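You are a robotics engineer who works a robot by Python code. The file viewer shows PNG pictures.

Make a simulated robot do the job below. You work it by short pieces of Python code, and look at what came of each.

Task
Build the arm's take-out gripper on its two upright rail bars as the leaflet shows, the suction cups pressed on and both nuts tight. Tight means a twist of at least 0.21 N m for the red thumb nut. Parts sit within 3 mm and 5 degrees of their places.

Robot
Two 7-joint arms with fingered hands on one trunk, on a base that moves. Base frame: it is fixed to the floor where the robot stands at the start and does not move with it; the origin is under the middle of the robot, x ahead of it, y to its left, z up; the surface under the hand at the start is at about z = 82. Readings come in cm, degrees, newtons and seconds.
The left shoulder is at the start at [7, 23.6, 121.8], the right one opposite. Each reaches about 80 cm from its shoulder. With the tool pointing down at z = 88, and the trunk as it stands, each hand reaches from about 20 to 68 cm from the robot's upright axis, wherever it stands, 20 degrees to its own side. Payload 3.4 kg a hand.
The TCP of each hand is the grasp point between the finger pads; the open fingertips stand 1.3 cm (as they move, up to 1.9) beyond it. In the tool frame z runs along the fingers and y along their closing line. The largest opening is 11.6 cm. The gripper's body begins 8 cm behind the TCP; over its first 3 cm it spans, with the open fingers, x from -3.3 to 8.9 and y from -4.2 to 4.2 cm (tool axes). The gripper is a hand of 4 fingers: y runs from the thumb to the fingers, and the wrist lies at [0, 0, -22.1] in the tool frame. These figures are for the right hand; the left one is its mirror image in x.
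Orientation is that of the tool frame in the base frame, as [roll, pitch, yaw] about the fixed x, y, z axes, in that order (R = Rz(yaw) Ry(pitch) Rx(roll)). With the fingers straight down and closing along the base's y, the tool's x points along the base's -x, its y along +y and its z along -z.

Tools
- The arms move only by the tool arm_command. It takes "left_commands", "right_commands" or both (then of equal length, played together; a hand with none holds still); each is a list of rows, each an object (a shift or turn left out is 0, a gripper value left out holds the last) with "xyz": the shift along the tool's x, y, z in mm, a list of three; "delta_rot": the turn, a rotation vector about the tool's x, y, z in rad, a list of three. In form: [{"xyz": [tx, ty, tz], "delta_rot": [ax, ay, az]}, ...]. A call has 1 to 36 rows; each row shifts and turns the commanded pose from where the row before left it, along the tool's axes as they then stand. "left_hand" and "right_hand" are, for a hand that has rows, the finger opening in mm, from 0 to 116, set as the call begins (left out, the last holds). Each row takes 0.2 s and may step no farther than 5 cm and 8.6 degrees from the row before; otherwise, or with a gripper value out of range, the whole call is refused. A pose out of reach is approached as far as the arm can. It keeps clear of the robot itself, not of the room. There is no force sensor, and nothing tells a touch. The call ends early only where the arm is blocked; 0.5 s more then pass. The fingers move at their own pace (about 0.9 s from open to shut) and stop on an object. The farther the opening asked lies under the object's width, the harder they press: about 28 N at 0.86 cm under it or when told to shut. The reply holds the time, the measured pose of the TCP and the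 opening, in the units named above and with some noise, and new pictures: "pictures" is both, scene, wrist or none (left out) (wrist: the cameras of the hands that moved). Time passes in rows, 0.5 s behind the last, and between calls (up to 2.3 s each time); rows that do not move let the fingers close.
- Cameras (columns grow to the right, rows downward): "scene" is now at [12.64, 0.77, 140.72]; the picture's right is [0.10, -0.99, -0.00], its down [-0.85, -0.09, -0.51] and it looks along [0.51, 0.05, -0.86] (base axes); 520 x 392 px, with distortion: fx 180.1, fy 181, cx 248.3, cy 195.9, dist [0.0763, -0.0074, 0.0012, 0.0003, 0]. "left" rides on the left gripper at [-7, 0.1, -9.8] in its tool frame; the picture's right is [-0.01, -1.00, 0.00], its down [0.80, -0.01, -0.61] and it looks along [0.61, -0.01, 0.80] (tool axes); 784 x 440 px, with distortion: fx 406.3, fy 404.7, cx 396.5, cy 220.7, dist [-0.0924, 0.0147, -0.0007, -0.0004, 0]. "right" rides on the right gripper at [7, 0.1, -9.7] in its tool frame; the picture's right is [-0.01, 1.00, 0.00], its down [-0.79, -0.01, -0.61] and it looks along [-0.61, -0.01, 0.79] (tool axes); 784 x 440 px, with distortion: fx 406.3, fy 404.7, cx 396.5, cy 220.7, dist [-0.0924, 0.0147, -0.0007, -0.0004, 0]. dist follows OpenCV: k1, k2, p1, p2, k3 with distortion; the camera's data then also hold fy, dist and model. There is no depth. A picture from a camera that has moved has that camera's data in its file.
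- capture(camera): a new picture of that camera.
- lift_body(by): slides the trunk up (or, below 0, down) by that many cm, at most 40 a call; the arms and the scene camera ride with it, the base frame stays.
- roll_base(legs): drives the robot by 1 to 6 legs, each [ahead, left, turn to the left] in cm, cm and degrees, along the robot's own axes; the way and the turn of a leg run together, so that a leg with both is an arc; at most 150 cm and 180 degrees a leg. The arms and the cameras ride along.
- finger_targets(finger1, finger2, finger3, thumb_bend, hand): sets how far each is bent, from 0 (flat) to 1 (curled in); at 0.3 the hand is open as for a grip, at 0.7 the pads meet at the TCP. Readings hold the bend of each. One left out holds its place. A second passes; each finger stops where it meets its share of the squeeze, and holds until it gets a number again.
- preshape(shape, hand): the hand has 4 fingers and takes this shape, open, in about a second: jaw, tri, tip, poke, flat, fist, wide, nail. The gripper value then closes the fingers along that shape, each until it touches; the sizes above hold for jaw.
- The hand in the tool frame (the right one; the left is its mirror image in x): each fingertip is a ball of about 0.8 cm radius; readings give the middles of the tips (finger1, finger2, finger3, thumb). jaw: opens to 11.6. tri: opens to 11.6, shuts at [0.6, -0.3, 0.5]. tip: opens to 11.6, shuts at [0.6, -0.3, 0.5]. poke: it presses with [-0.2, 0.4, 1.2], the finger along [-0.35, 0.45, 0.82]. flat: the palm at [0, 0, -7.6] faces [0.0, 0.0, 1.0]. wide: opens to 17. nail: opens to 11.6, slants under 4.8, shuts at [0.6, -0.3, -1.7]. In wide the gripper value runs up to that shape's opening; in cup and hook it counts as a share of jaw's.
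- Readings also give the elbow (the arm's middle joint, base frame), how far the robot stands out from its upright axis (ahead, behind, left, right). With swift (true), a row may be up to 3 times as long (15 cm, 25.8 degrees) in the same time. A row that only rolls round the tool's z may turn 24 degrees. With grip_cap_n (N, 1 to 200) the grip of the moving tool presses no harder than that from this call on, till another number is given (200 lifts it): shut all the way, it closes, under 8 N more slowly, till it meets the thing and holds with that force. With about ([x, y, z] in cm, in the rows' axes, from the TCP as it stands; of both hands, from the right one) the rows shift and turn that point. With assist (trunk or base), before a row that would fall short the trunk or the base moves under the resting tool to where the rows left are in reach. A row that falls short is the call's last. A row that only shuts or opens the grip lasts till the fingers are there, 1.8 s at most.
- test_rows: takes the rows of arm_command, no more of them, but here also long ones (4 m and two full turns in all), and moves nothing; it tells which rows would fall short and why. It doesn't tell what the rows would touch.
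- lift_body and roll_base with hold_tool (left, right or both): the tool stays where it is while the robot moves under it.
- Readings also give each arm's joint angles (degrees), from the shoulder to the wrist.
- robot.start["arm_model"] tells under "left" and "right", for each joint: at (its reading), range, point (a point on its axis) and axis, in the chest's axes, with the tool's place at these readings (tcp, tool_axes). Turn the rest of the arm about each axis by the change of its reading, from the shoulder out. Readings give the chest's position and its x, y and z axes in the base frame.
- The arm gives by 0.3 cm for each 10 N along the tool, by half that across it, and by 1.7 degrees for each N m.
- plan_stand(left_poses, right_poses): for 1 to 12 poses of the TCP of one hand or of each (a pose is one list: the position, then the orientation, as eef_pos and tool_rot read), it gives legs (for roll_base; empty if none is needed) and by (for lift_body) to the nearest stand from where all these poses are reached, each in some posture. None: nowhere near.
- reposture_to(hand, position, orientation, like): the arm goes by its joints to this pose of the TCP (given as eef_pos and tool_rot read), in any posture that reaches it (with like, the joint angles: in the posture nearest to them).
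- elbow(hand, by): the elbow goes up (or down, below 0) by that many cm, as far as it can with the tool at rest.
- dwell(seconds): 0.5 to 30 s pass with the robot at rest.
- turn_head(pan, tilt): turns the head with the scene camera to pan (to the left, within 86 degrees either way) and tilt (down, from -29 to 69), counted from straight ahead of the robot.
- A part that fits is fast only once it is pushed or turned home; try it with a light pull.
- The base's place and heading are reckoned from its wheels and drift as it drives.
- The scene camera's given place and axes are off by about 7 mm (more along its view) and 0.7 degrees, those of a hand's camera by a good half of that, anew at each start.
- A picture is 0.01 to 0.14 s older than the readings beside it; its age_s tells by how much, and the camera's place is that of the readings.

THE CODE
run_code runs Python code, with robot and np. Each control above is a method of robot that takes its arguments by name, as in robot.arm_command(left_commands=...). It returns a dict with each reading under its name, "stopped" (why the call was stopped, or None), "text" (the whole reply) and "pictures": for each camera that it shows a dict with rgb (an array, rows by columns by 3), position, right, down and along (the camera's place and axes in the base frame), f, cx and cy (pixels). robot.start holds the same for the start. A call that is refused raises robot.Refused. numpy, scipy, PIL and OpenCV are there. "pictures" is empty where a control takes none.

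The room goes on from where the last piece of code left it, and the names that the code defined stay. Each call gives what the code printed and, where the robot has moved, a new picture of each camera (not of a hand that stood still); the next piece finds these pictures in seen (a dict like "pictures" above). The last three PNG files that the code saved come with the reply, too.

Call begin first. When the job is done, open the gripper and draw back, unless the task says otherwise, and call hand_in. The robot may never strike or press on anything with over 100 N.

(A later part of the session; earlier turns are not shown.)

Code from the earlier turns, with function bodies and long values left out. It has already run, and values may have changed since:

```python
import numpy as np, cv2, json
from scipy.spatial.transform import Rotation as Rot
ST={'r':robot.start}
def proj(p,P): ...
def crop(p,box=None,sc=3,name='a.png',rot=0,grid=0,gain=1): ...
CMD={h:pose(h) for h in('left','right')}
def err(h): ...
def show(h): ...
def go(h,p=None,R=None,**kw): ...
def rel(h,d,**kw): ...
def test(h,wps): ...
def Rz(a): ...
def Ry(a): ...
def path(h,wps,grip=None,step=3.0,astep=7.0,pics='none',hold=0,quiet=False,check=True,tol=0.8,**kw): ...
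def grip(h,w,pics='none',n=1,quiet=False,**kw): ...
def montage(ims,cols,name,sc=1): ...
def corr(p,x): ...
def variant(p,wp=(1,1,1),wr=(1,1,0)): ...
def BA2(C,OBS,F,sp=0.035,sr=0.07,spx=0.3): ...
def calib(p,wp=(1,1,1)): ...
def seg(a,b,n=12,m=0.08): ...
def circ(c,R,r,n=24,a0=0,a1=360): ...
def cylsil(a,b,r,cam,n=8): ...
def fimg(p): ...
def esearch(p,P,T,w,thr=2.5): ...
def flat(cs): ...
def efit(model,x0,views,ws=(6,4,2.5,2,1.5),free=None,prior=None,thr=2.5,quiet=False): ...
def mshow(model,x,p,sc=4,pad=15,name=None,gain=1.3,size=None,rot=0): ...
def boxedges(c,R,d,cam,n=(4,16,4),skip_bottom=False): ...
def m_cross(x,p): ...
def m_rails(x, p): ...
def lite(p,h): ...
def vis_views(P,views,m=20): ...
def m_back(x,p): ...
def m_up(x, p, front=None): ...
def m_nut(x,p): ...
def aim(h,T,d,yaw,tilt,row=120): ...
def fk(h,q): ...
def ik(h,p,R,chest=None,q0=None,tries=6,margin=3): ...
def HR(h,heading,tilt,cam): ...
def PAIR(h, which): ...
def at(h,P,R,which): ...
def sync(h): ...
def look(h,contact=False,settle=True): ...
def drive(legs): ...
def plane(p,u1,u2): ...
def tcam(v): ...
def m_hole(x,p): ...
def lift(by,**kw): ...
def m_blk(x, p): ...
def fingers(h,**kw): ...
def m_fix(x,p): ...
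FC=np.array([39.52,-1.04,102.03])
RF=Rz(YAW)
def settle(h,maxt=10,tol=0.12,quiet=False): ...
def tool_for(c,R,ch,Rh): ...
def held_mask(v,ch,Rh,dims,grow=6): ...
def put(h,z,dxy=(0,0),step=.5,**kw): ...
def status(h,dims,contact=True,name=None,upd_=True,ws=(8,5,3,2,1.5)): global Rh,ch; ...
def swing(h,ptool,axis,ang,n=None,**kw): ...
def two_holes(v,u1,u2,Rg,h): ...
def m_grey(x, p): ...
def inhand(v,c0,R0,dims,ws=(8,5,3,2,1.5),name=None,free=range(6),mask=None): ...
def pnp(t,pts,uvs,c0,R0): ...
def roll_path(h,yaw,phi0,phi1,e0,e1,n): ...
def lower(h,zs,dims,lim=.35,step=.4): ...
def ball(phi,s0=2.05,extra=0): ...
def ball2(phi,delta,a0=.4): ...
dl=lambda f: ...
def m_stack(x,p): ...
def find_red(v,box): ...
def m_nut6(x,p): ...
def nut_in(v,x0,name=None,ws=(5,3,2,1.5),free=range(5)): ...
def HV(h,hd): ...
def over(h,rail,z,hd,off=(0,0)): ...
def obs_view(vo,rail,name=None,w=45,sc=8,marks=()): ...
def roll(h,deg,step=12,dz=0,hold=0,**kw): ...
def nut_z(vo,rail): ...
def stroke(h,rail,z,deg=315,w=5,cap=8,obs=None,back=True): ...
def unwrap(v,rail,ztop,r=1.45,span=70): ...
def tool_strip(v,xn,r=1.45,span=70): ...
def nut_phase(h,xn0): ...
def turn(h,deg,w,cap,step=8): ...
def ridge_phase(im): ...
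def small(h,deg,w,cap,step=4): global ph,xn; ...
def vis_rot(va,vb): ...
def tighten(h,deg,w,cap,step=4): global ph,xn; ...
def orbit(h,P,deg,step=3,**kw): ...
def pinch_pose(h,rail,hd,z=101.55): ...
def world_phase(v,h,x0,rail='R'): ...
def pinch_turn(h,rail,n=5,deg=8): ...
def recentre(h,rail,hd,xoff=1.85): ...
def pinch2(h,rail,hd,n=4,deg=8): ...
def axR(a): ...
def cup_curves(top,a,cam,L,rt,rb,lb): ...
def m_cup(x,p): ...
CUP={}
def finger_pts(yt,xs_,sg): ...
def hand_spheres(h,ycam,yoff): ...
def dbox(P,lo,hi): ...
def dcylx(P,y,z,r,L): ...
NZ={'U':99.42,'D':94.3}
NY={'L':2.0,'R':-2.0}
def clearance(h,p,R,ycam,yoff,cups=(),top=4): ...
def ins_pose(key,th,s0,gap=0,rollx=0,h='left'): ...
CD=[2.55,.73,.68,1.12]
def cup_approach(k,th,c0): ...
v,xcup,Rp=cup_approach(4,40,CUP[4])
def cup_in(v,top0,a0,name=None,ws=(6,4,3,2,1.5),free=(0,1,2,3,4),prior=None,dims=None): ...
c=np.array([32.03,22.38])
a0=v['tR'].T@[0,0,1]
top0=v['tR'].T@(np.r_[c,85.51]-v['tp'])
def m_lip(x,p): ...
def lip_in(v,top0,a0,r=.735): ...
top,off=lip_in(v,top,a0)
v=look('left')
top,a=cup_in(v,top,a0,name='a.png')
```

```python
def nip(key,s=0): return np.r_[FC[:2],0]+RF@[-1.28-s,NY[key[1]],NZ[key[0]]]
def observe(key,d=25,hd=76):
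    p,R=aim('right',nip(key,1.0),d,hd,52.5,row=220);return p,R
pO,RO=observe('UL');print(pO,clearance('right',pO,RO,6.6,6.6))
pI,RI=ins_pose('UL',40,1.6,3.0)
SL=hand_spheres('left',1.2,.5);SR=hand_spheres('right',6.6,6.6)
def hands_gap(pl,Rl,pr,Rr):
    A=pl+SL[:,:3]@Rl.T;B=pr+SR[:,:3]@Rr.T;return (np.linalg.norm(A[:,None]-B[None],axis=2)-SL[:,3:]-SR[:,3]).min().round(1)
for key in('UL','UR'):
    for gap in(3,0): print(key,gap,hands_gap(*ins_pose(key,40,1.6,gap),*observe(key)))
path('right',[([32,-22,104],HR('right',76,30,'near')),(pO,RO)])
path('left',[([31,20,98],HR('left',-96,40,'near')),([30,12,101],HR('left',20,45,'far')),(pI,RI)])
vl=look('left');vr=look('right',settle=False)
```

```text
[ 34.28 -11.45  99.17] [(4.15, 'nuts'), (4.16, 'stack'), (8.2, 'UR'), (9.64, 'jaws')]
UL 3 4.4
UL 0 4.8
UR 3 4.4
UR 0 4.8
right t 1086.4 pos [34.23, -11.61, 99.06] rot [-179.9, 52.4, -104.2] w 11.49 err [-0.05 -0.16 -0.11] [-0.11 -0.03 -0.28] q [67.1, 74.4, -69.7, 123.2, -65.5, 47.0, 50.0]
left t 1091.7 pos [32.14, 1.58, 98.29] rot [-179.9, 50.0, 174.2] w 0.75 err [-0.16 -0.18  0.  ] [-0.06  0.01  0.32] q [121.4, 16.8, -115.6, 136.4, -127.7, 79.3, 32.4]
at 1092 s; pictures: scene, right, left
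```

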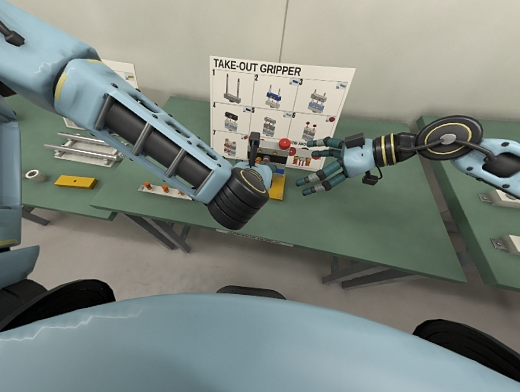

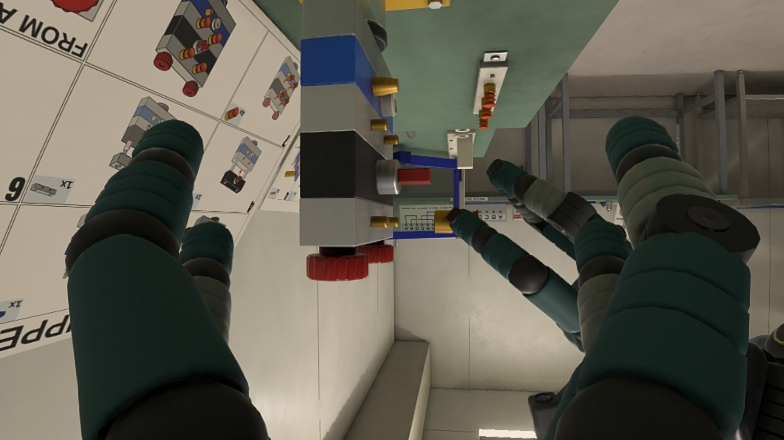

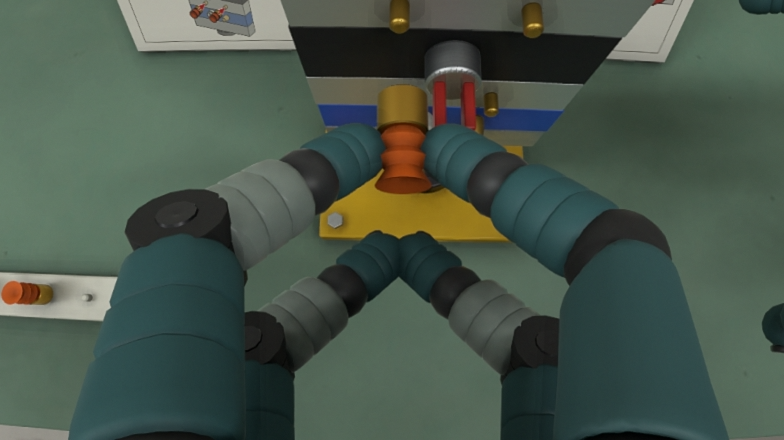

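```python
def W(pf): return np.r_[FC[:2],0]+RF@np.array(pf,float)
def m_nipple(x,p):
    tip=W(x[:3]);a=-RF[:,0];cam=p['position'];vv=(cam-tip)/np.linalg.norm(cam-tip);ca=vv@a;w=vv-a*ca;w/=np.linalg.norm(w);Rr=np.c_[w,np.cross(a,w),a]
    o=[(P,T,True) for P,T,_ in cylsil(tip-a*(.45 if p['hand']=='right' else .8),tip-a*.12,x[3],cam,6)]
    if abs(ca)<.25: o+=[seg(tip+Rr[:,1]*.15,tip-Rr[:,1]*.15,4)+(True,)]
    else: o+=[circ(tip-a*.05,Rr,x[3]-.03,7,130,230)+(True,)]
    return o
def m_sock(x,p):
    # x: socket end centre (fixture frame), yaw, pitch, brass r, lip r, length
    e=W(x[:3]);a=-(RF@Rz(x[3])@Ry(x[4]))[:,0];cam=p['position'];vv=(cam-e)/np.linalg.norm(cam-e);ca=vv@a;w=vv-a*ca;w/=np.linalg.norm(w);Rr=np.c_[w,np.cross(a,w),a]
    side=p['hand']=='right'
    o=[(P,T,True) for P,T,_ in cylsil(e+a*.08,e+a*(.6 if side else .9),x[5],cam,7)]
    o+=[circ(e,Rr,x[5]-.02,11,-65,65)+(True,)] if ca>0 else [circ(e,Rr,x[5]-.02,11,115,245)+(True,)]
    o+=[circ(e+a*x[7],Rr,x[6],20)+(not side,)]
    return o
def relpose(key,vl,vr,xs0,name='a.png',wl=(6,4,3,2,1.5),nipple=True):
    n0=np.array([-1.28-.86,NY[key[1]],NZ[key[0]],.28])
    nl=efit(m_nipple,n0,[vl],ws=wl,free=(0,1),quiet=True,prior=[.3,.3,1,1]) if nipple else n0
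    nr=efit(m_nipple,n0,[vr],ws=(4,3,2,1.5),free=(0,2),quiet=True,prior=[.1,1,.3,1]) if nipple else n0
    sr=efit(m_sock,xs0,[vr],ws=(6,4,3,2,1.5),free=(0,2,4),quiet=True,prior=[.5,1,.5,5,3,1,1,1])
    s0=np.array(xs0);s0[[0,2,4]]=sr[[0,2,4]]
    sl=efit(m_sock,s0,[vl],ws=(8,6,4,3,2,1.5),free=(0,1,2,3,4),quiet=True,prior=[.5,.5,.5,5,8,1,1,1])
    print('left view : nipple',nl[:3],'socket',sl[:3],'yaw %.1f pitch %.1f'%(sl[3],sl[4]),' dy %.3f'%(sl[1]-nl[1]))
    print('right view: nipple',nr[:3],'socket',sr[:3],'pitch %.1f'%sr[4],' dz %.3f gap %.2f'%(sr[2]-nr[2],nr[0]-sr[0]))
    if name:
        ims=[]
        for v_,n_,s_,rot,sz in((vl,nl,sl,0,620),(vr,nr,sr,180,800)):
            ims.append(mshow(lambda x,p:m_nipple(n_,p)+m_sock(s_,p),None,v_,size=sz,pad=22,rot=rot))
        montage(ims,2,name)
    return nl,nr,sl,sr
xs0=np.array([-1.28-3.0,2.0,99.42,0,0,.67,.735,2.5])
nl,nr,sl,sr=relpose('UL',vl,vr,xs0)
x=efit(m_sock,sl,[vl],ws=(3,2,1.5),free=(0,1,3,5,6,7))
```

```text
left view : nipple [-2.14  1.99 99.42] socket [-4.5   1.89 99.63] yaw 1.4 pitch 0.0  dy -0.098
right view: nipple [-2.15  2.   99.44] socket [-4.41  2.   99.47] pitch -0.9  dz 0.031 gap 2.26
fit [-4.5   1.89 99.63  1.34  0.04  0.67  0.73  2.5 ] n 44 med 0.16
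at 1092 s; pictures: a.png
```

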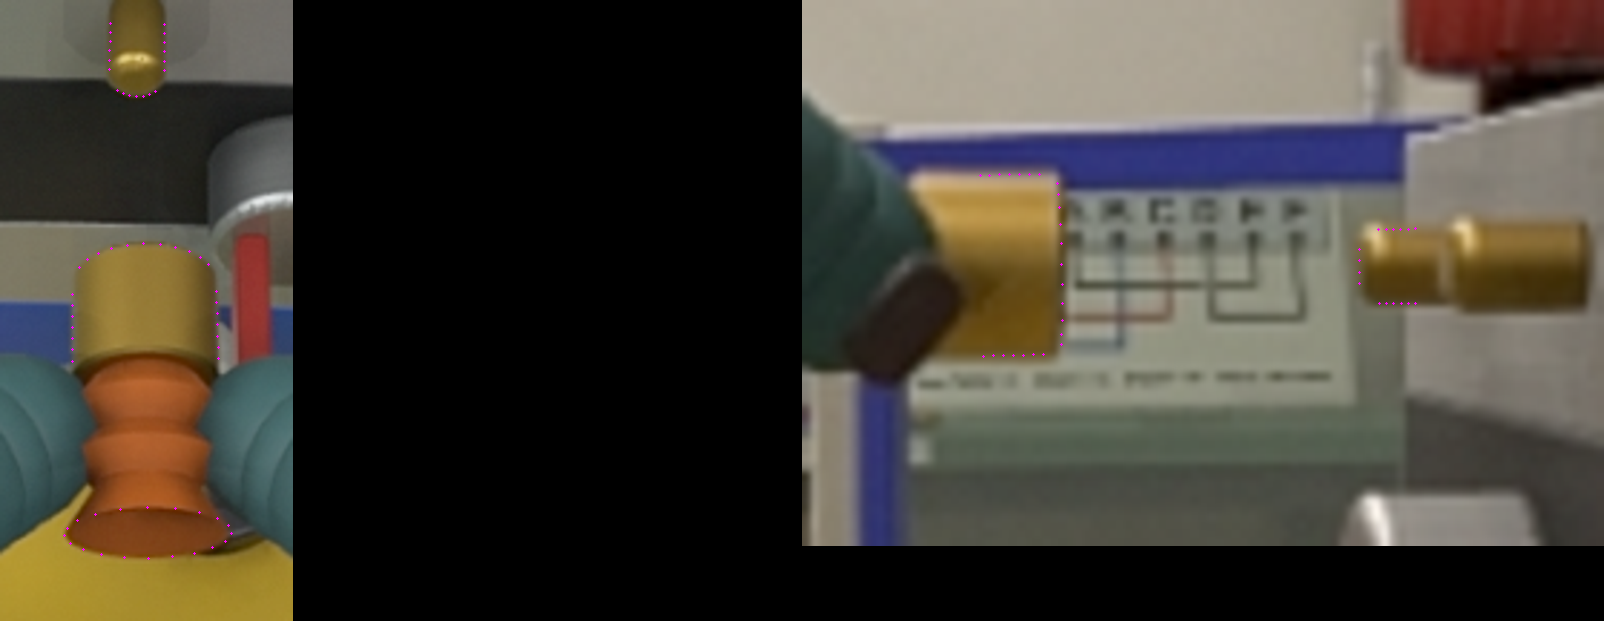

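```python
def adjust(sock,dpos,dyaw=0,dpitch=0,**kw):
    """shift the socket end by dpos (fixture frame) and turn about it"""
    p,R=CMD['left'];E=W(sock[:3]);Q=RF@Rz(dyaw)@Ry(dpitch)@RF.T
    return go('left',E+Q@(p-E)+RF@np.array(dpos,float),Q@R,**kw)
def both(contact=False):
    a=look('left',contact=contact);return a,look('right',settle=False)
def align(key,m,gap,gain=1,ang=True):
    nl,nr,sl,sr=m;d=np.array([nr[0]-sr[0]-gap,-(sl[1]-nl[1])*gain,-(sr[2]-nr[2])*gain])
    adjust(sl,d,-sl[3]*ang,-(sr[4]+sl[4])/2*ang,step=.5,quiet=True,hold=1)
    x=np.array(sl);x[:3]=[sr[0]+d[0],sl[1]+d[1],sr[2]+d[2]]
    if ang: x[3:5]=0
    return x
m=(nl,nr,sl,sr)
x=align('UL',m,0.9);vl,vr=both();m=relpose('UL',vl,vr,x,name=None)
x=align('UL',m,0.3,ang=False);vl,vr=both();m=relpose('UL',vl,vr,x)
```

```text
left view : nipple [-2.13  1.9  99.42] socket [-3.11  2.07 99.69] yaw -0.1 pitch -0.0  dy 0.171
right view: nipple [-2.19  2.   99.43] socket [-3.01  1.99 99.43] pitch -0.4  dz -0.000 gap 0.82
Traceback (most recent call last):
  File "code119", line 16, in <module>
    x=align('UL',m,0.3,ang=False);vl,vr=both();m=relpose('UL',vl,vr,x)
                                                 ~~~~~~~^^^^^^^^^^^^^^
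  File "code118", line 20, in relpose
    nr=efit(m_nipple,n0,[vr],ws=(4,3,2,1.5),free=(0,2),quiet=True,prior=[.1,1,.3,1]) if nipple else n0
       ~~~~^^^^^^^^^^^^^^^^^^^^^^^^^^^^^^^^^^^^^^^^^^^^^^^^^^^^^^^^^^^^^^^^^^^^^^^^^
  File "code19", line 60, in efit
    s=least_squares(res,x[free],loss='cauchy',f_scale=max(.5,w/4),diff_step=None,x_scale='jac');x[free]=s.x
  File "code19", line 57, in res
    P,_,_=flat(model(y,p));o.append(((proj(p,P)-q)*nr).sum(1)[ok])
                                      ~~~~~~~~~^~
ValueError: operands could not be broadcast together with shapes (19,2) (16,2)
at 1096 s; pictures: scene, left
```

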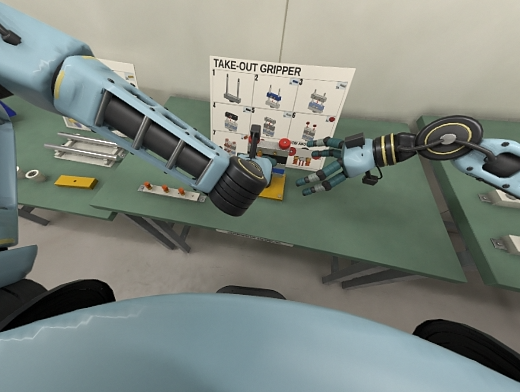

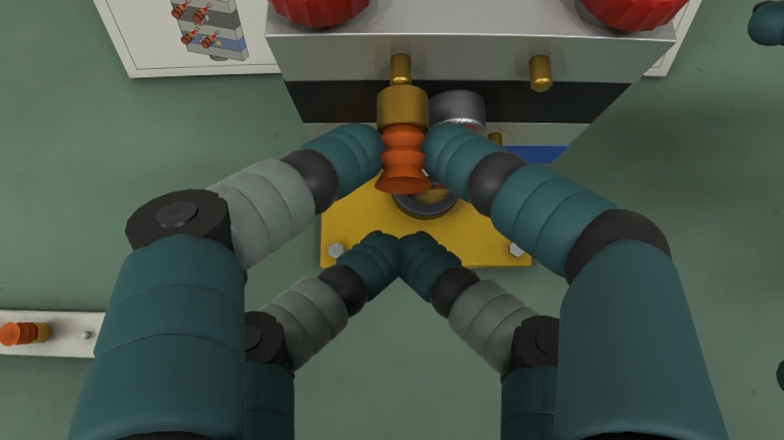

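```python
def m_nipple(x,p):
    tip=W(x[:3]);a=-RF[:,0];cam=p['position'];vv=(cam-tip)/np.linalg.norm(cam-tip);ca=vv@a;w=vv-a*ca;w/=np.linalg.norm(w);Rr=np.c_[w,np.cross(a,w),a]
    side=p['hand']=='right'
    o=[(P,T,True) for P,T,_ in cylsil(tip-a*(.45 if side else .8),tip-a*(.12 if side else .25),x[3],cam,6)]
    if side: o+=[seg(tip+Rr[:,1]*.15,tip-Rr[:,1]*.15,4)+(True,)]
    else: o+=[circ(tip-a*.85,Rr,x[3],7,-50,50)+(True,)]
    return o
m=relpose('UL',vl,vr,x,wl=(4,3,2,1.5))
```

```text
left view : nipple [-2.1   1.94 99.42] socket [-2.62  1.91 99.68] yaw -0.1 pitch 0.3  dy -0.028
right view: nipple [-2.37  2.   99.46] socket [-2.47  1.9  99.41] pitch 0.6  dz -0.044 gap 0.10
at 1096 s; pictures: a.png
```

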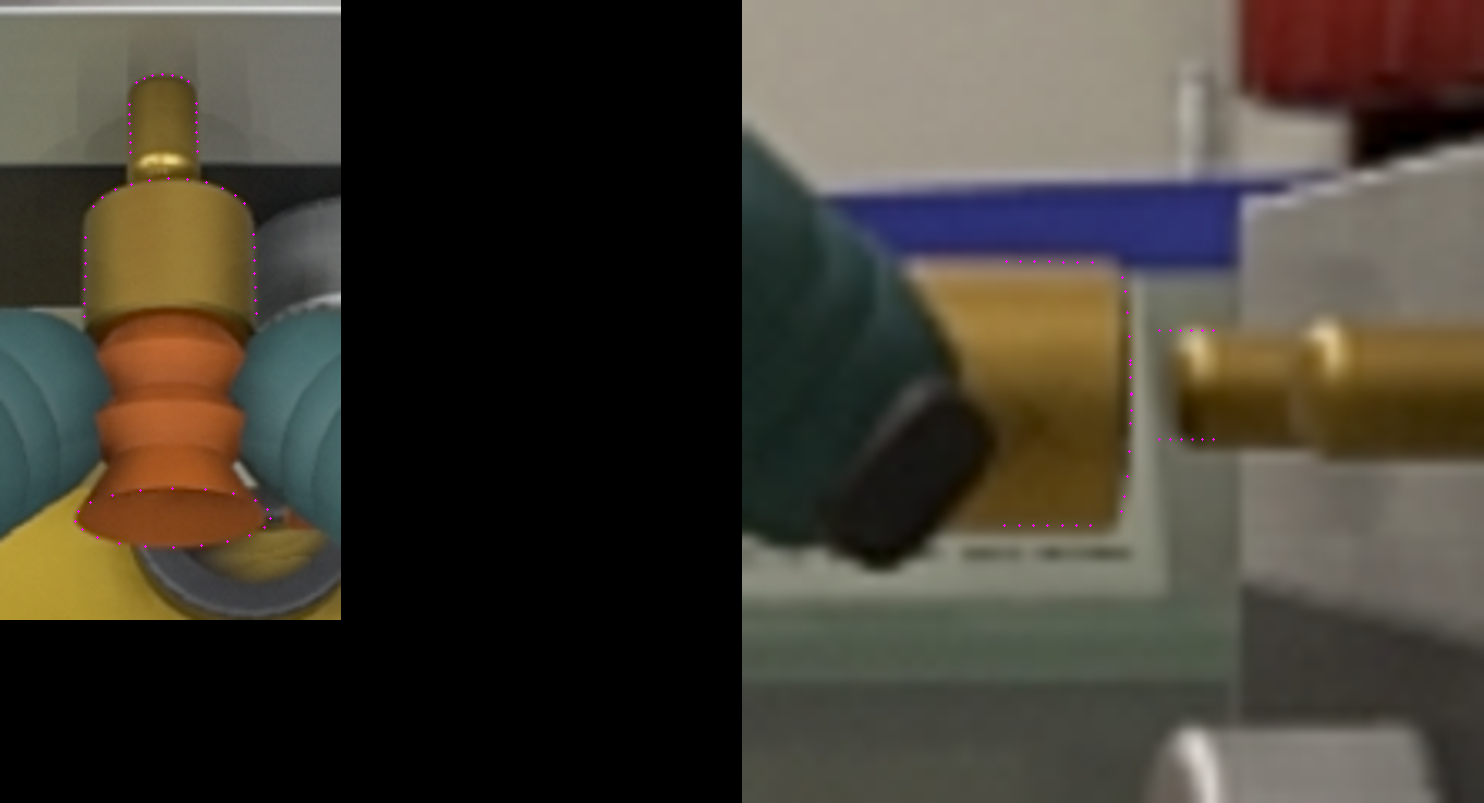

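```python
def push(key,x,d,name=None):
    rel('left',RF@np.array(d,float),step=.15,quiet=True,hold=1,check=False)
    vl,vr=both(contact=True);x=np.array(x);x[:3]+=d
    sr=efit(m_sock,x,[vr],ws=(6,4,3,2,1.5),free=(0,2,4),quiet=True,prior=[.5,1,.5,5,3,1,1,1])
    t=tcam(vl)
    print('socket end %.2f from face, z %.2f pitch %.1f | hand err'%(-1.28-sr[0],sr[2],sr[4]),RF.T@err('left')[0],end=' | ')
    global top,a
    top,a=cup_in(vl,top,a,ws=(4,3,2,1.5),dims=[2.5,.735,.67,1.1])
    u=proj(vr,nip(key,1.0))
    ims=[crop(vl,(330,20,480,210),3.2,None,gain=1.3),crop(vr,(u[0]-45,u[1]-38,u[0]+45,u[1]+38),8,None,gain=1.3,rot=180)]
    if name: montage(ims,2,name)
    return sr
x=np.array(m[3]);x[1]=2.0
top,a=cup_in(vl,top,a,ws=(6,4,3,2,1.5),dims=[2.5,.735,.67,1.1])
x=push('UL',x,[0,.03,.02])
x=push('UL',x,[.55,0,0],name='a.png')
```

```text
cup top [-1.42 -0.04 -0.48] axis [ 0.64 -0.01 -0.77] theta 39.6 side -0.8 s0 1.49 axis off pinch [-0.2  -0.02 -0.16]
socket end 1.18 from face, z 99.41 pitch 1.0 | hand err [-0.01 -0.01 -0.05] | cup top [-1.42 -0.04 -0.48] axis [ 0.64 -0.01 -0.77] theta 39.7 side -0.7 s0 1.49 axis off pinch [-0.2  -0.02 -0.16]
socket end 0.70 from face, z 99.43 pitch 11.2 | hand err [-0.13  0.05  0.13] | cup top [-1.41 -0.04 -0.46] axis [ 0.63 -0.01 -0.78] theta 38.7 side -0.8 s0 1.49 axis off pinch [-0.17 -0.02 -0.14]
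at 1099 s; pictures: scene, left, a.png
```

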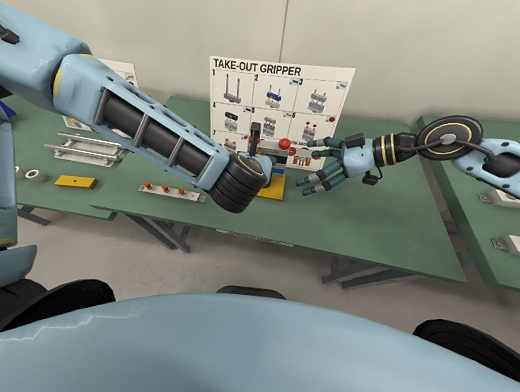

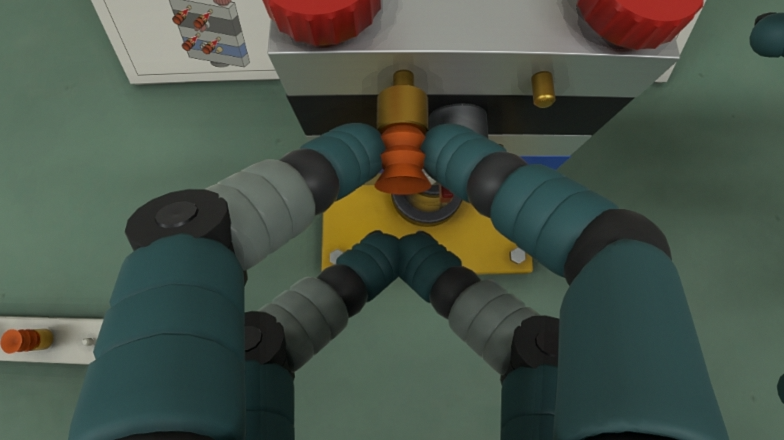

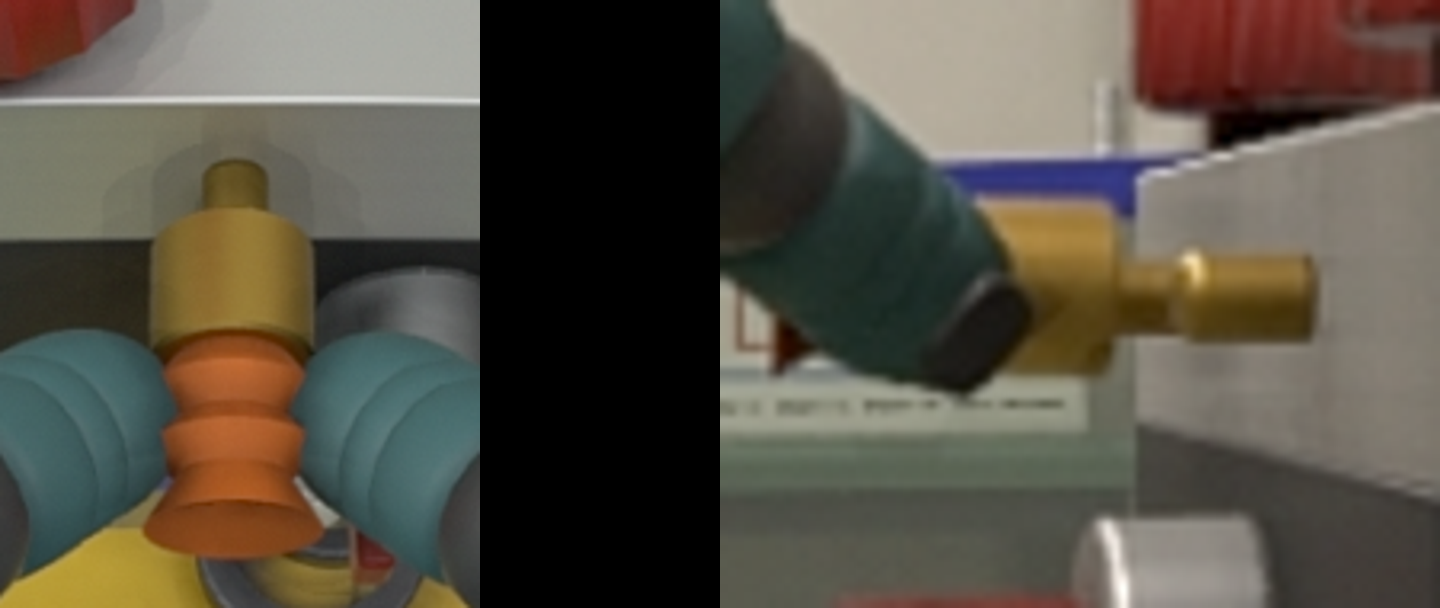

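```python
x=np.array(x);x[4]=0
x=push('UL',x,[.3,0,-.03],name='a.png')
```

```text
socket end 0.36 from face, z 99.44 pitch 4.3 | hand err [-0.1  -0.06  0.27] | cup top [-1.41 -0.02 -0.46] axis [ 0.61 -0.   -0.79] theta 37.7 side -0.3 s0 1.49 axis off pinch [-0.16 -0.02 -0.12]
at 1100 s; pictures: scene, left, a.png
```

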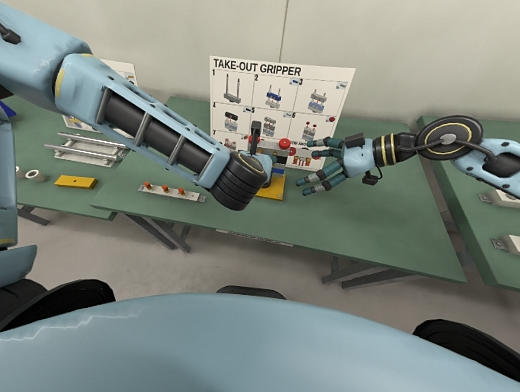

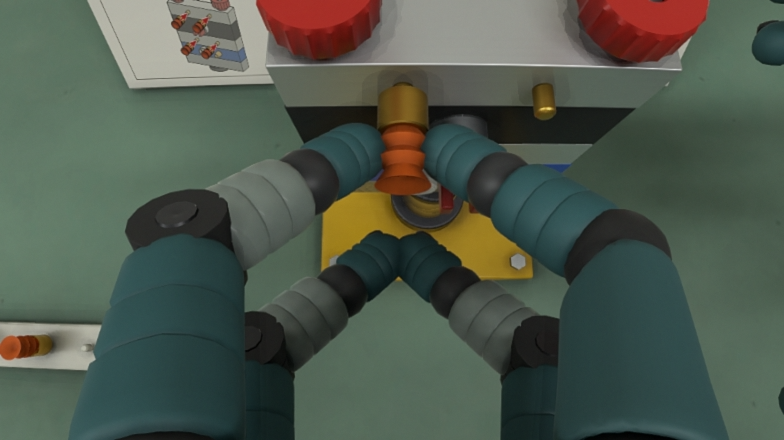

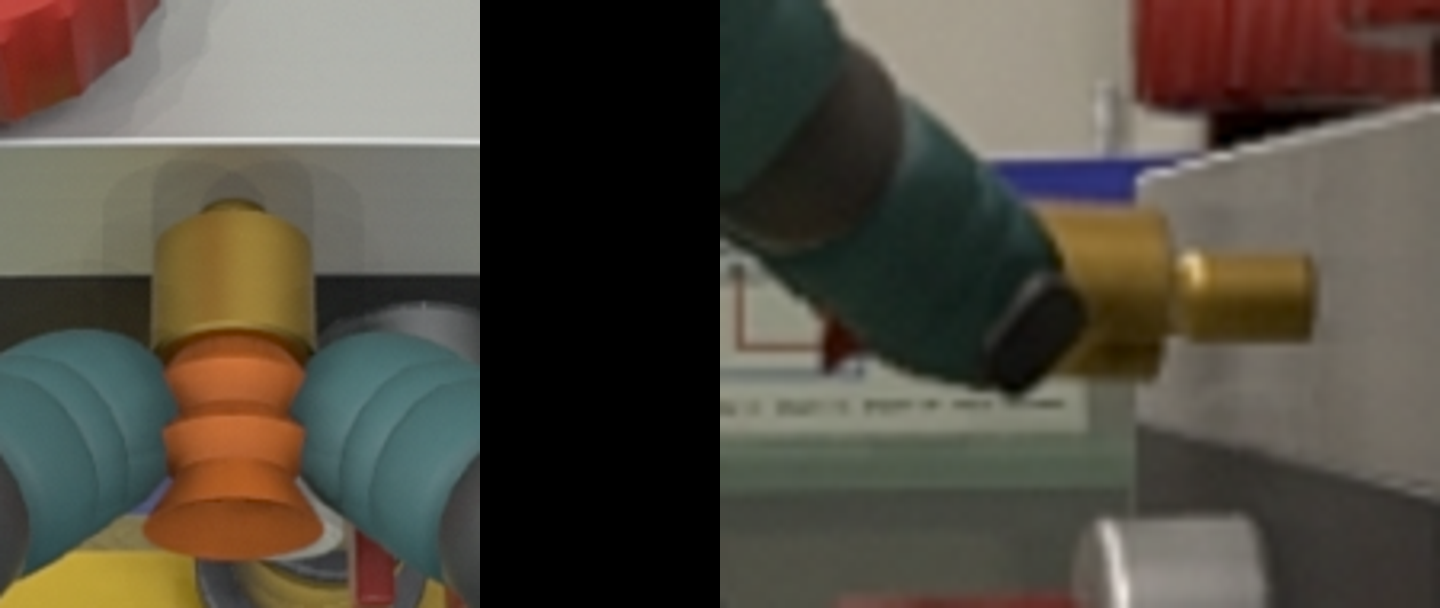

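```python
x[4]=0
x=push('UL',x,[.35,0,-.03],name='a.png')
```

```text
socket end 0.10 from face, z 99.40 pitch 0.5 | hand err [-0.02  0.14  0.14] | cup top [-1.39 -0.03 -0.43] axis [ 0.64 -0.01 -0.77] theta 39.9 side -0.5 s0 1.5 axis off pinch [-0.16 -0.03 -0.13]
at 1101 s; pictures: scene, a.png
```

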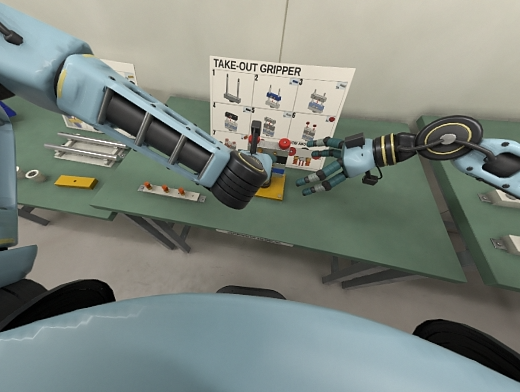

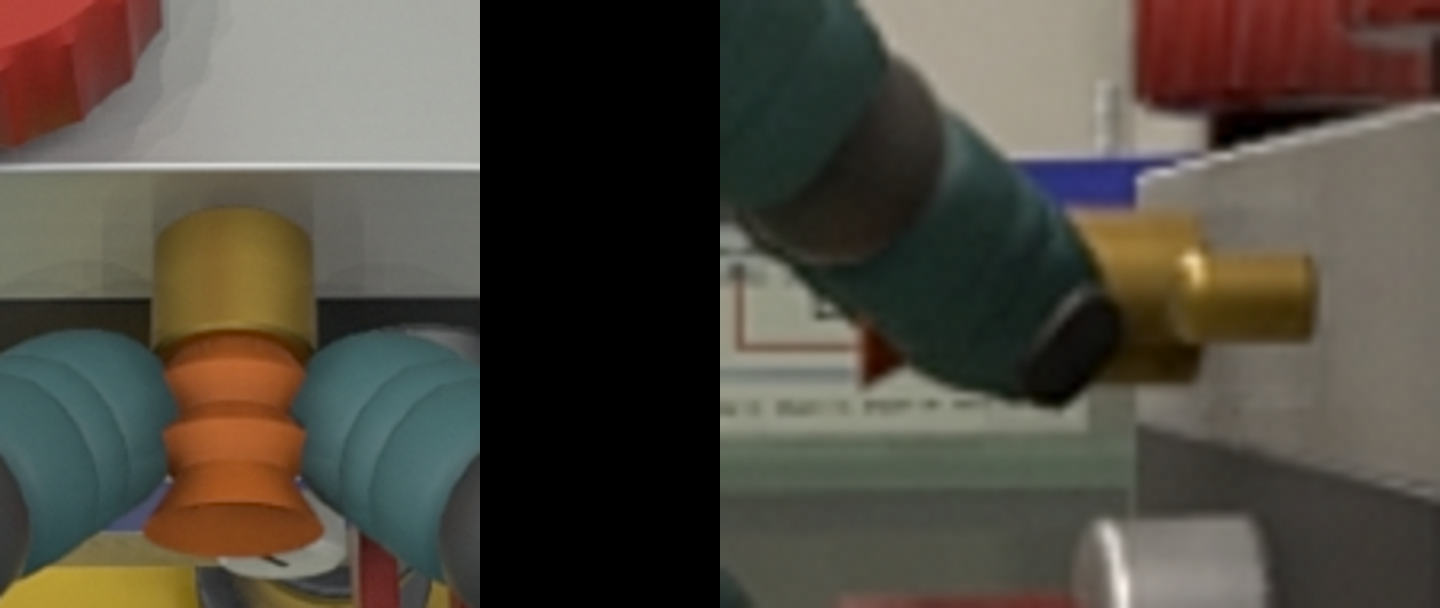

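```python
x[4]=0
x=push('UL',x,[.25,0,0],name='a.png')
x[0]=-1.28-0.25;x[4]=0
x=push('UL',x,[.25,0,0],name='b.png')
print(ST['r']['left_fingertips'])
```

```text
socket end 0.07 from face, z 99.41 pitch -0.2 | hand err [-0.24 -0.04  0.14] | cup top [-1.35 -0.06 -0.45] axis [ 0.65 -0.02 -0.76] theta 40.6 side -1.3 s0 1.47 axis off pinch [-0.15 -0.03 -0.13]
socket end 0.03 from face, z 99.37 pitch -0.3 | hand err [-0.39  0.15  0.1 ] | cup top [-1.31 -0.06 -0.47] axis [ 0.65 -0.02 -0.76] theta 40.5 side -1.3 s0 1.42 axis off pinch [-0.14 -0.04 -0.12]
[[-1.87, 1.12, 0.47], [1.91, 0.47, 0.34], [1.89, -0.47, 0.32], [-1.89, -1.31, 0.33]]
at 1104 s; pictures: scene, a.png, b.png
```

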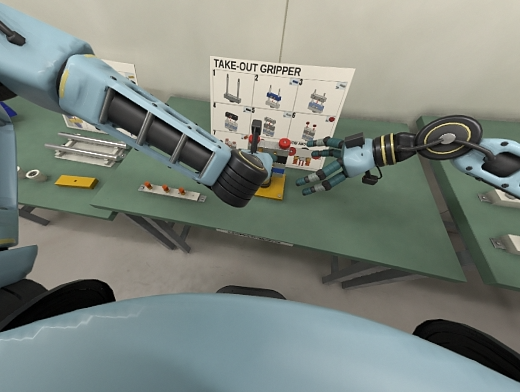

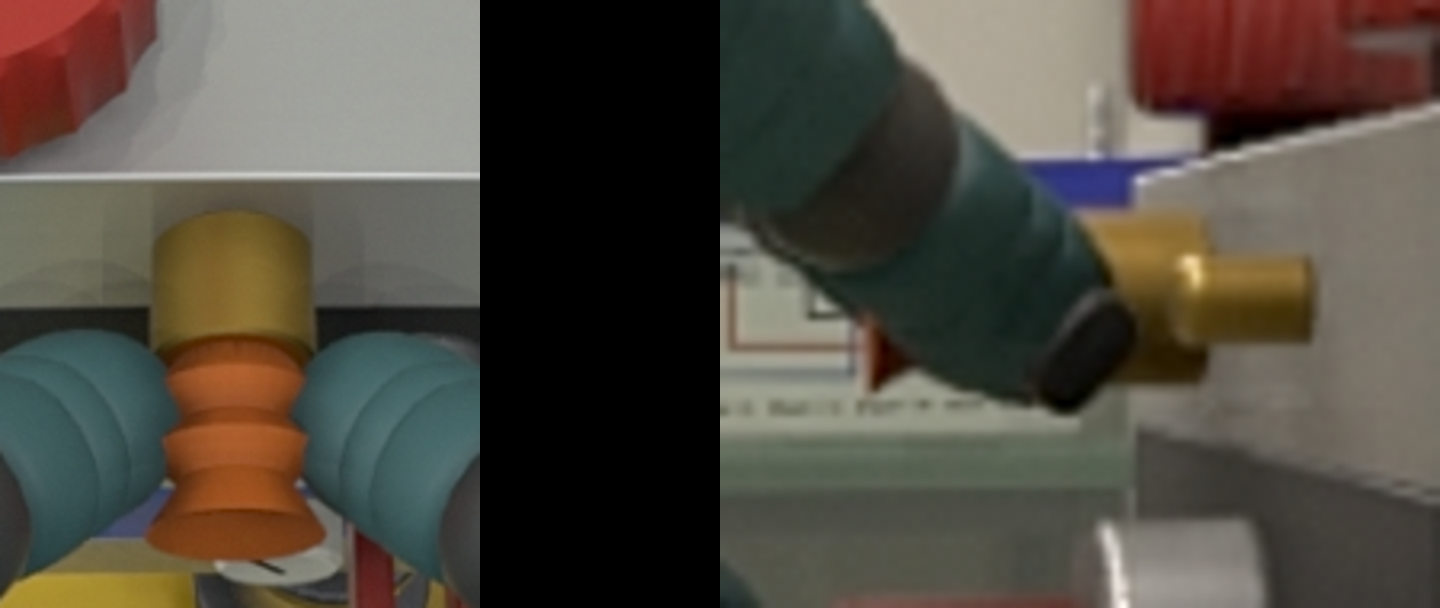

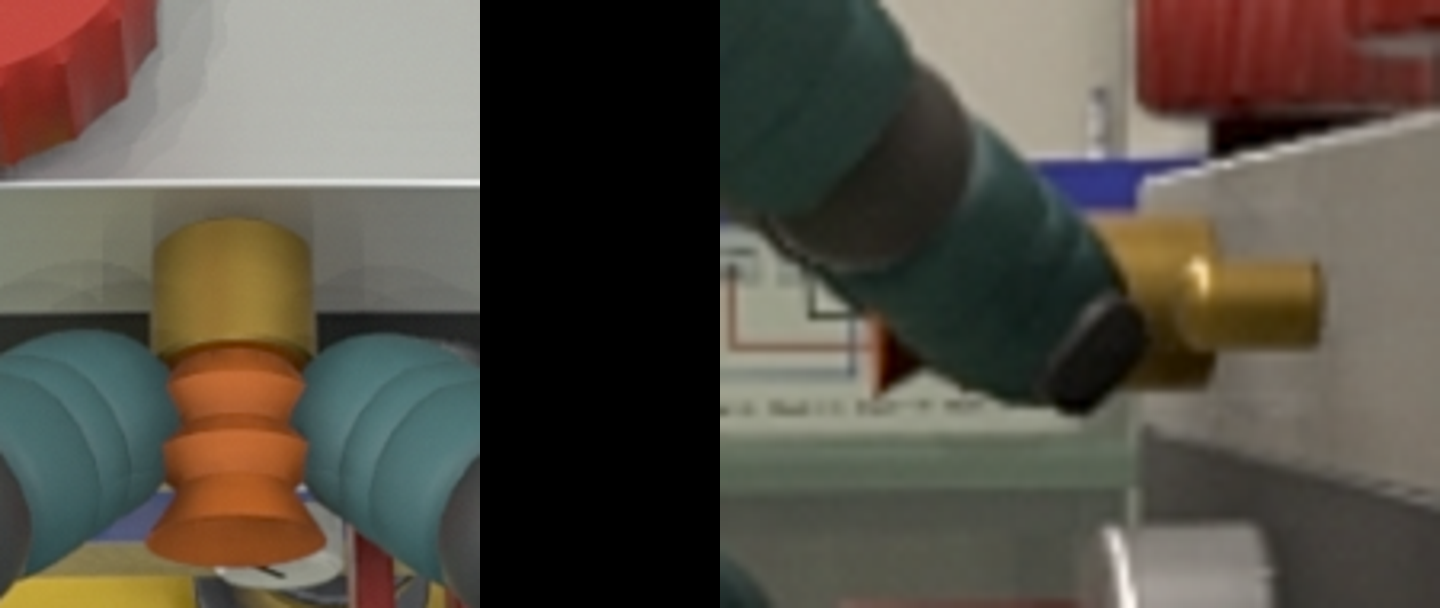

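```python
def sidecrop(key,vr):
    u=proj(vr,nip(key,1.0));return crop(vr,(u[0]-45,u[1]-38,u[0]+45,u[1]+38),5,None,gain=1.3,rot=180)
def pulltest(key,steps,name='a.png'):
    ims=[];ims2=[]
    global top,a
    for d in steps:
        rel('left',RF@np.array([d,0,0.]),step=.15,quiet=True,hold=1,check=False)
        vl,vr=both(contact=True)
        x0=np.array([-1.28-.08,NY[key[1]],NZ[key[0]],0,0,.67,.735,2.5])
        sr=efit(m_sock,x0,[vr],ws=(6,4,3,2,1.5),free=(0,2),quiet=True,prior=[.5,1,.5,5,3,1,1,1])
        print('d %.2f socket end %.2f from face | hand err'%(d,-1.28-sr[0]),RF.T@err('left')[0],end=' | ')
        top,a=cup_in(vl,top,a,ws=(4,3,2,1.5),dims=[2.5,.735,.67,1.1])
        ims.append(crop(vl,(310,20,500,200),2.4,None,gain=1.3));ims2.append(sidecrop(key,vr))
    montage(ims+ims2,len(steps),name)
pulltest('UL',[-.45,-.2,-.15])
```

```text
d -0.45 socket end 0.05 from face | hand err [-0.07 -0.08  0.  ] | cup top [-1.37 -0.04 -0.45] axis [ 0.65 -0.02 -0.76] theta 40.6 side -1.1 s0 1.49 axis off pinch [-0.17 -0.02 -0.14]
d -0.20 socket end 0.08 from face | hand err [ 0.13 -0.03 -0.04] | cup top [-1.42 -0.02 -0.42] axis [ 0.65 -0.02 -0.76] theta 40.5 side -1.0 s0 1.53 axis off pinch [-0.18 -0.01 -0.15]
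d -0.15 socket end 0.07 from face | hand err [0.08 0.01 0.08] | cup top [-1.45 -0.03 -0.39] axis [ 0.65 -0.02 -0.76] theta 40.5 side -1.2 s0 1.58 axis off pinch [-0.18 -0.01 -0.15]
at 1108 s; pictures: scene, a.png
```

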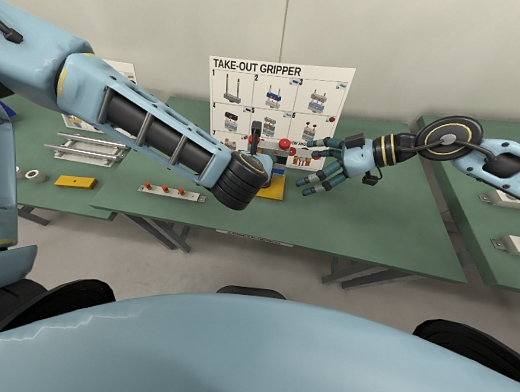

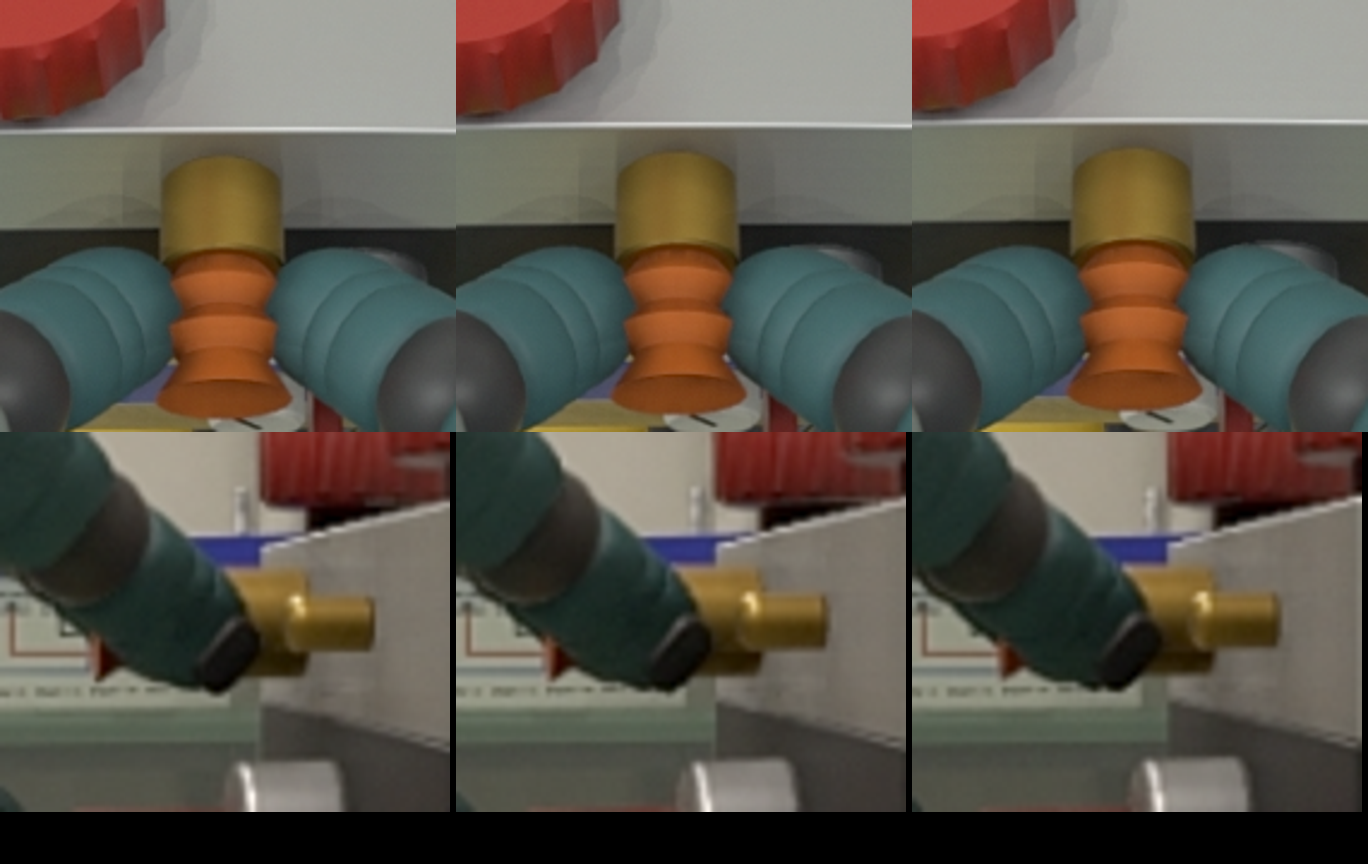

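```python
rel('left',RF@np.array([.75,0,0.]),step=.15,quiet=True,hold=1,check=False);print(RF.T@err('left')[0])
rel('left',RF@np.array([-.4,0,0.]),step=.15,quiet=True,hold=1,check=False);print(RF.T@err('left')[0])
p,R=CMD['left']
for w in (1.3,1.8,2.3): print(w,clearance('left',p,R,w,w,cups=()))
grip('left',22);settle('left',quiet=True);print(ST['r']['left_fingertips'])
vl,vr=both()
montage([crop(vl,(250,0,560,260),2.4,None,gain=1.3),sidecrop('UL',vr)],2,'a.png')
```

```text
[-0.43  0.13  0.08]
[-0.07  0.13  0.07]
1.3 [(0.25, 'jaws'), (0.37, 'UL'), (0.6, 'stack'), (0.82, 'nipper')]
1.8 [(0.26, 'jaws'), (0.59, 'stack'), (0.79, 'nipper'), (0.81, 'UL')]
2.3 [(0.27, 'jaws'), (0.58, 'stack'), (0.76, 'UR'), (0.85, 'nipper')]
left w 2.16 bend [0.62, 0.63, 0.63, 0.62] tips [[-1.91, 1.88, 0.5], [1.94, 1.76, 0.49], [1.82, -1.84, 0.36], [-1.92, -1.94, 0.53]] err [-0.03 -0.08  0.01] [-0.   -0.02  0.11]
[[-1.91, 1.88, 0.5], [1.86, 1.79, 0.48], [1.82, -1.84, 0.36], [-1.92, -1.94, 0.53]]
at 1114 s; pictures: scene, left, a.png
```

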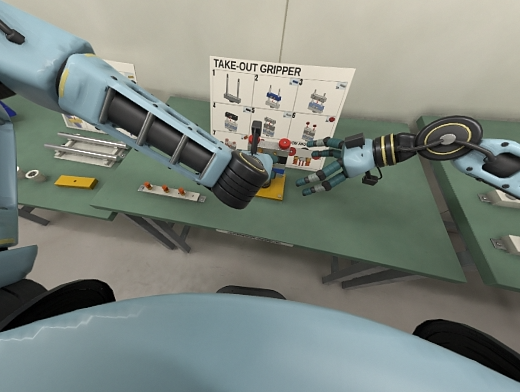

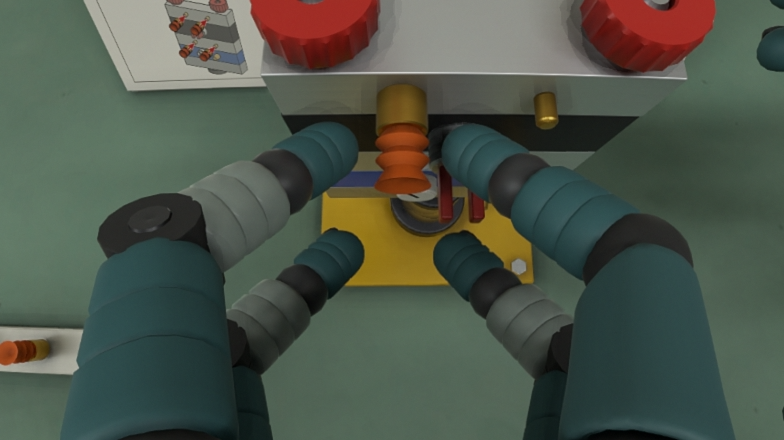

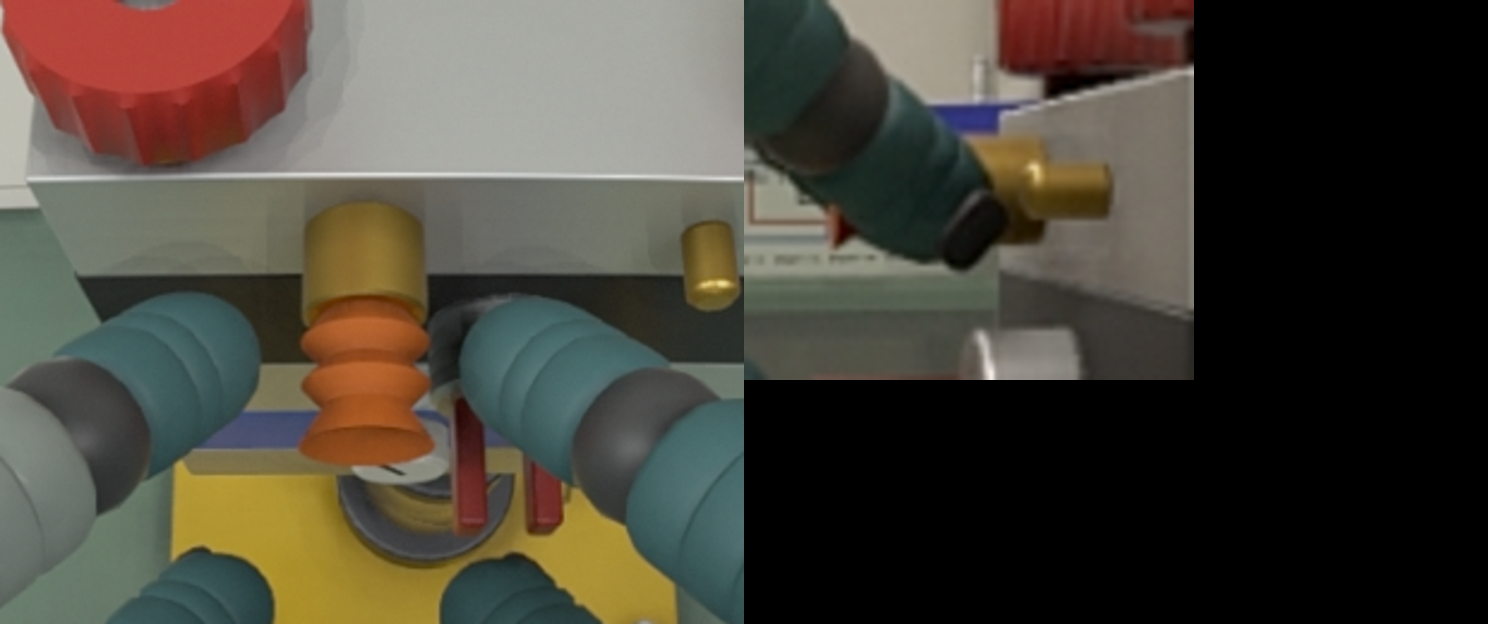

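```python
rel('left',RF@np.array([-4.6,0,0.]),step=1.0,quiet=True)
vl,vr=both()
x0=np.array([-1.36,2,99.42,0,0,.67,.735,2.5])
s=efit(m_sock,x0,[vl,vr],ws=(6,4,3,2,1.5),free=(0,1,2,3,4),quiet=True);print(s)
montage([crop(vl,(250,0,560,260),2.4,None,gain=1.3),sidecrop('UL',vr)],2,'a.png')
path('left',[([30,12,101],HR('left',20,45,'far')),([31,20,98],HR('left',-96,40,'near')),([33,26,97],HR('left',-100,25,'near'))],quiet=True)
v,xcup,Rp=cup_approach(3,40,CUP[3]);print(xcup,CUP[3])
mshow(m_cup,xcup,v,size=500,name='b.png',pad=25)
```

```text
[-1.34  1.97 99.36 -0.25  0.26  0.67  0.73  2.5 ]
fit [32.48 25.62 85.51  0.    0.    2.55  0.73  0.68  1.12] n 34 med 0.51
[32.48 25.62 85.51  0.    0.    2.55  0.73  0.68  1.12] [32.49 25.8  85.51  0.    0.    2.55  0.74  0.68  1.15]
at 1123 s; pictures: scene, left, a.png, b.png
```

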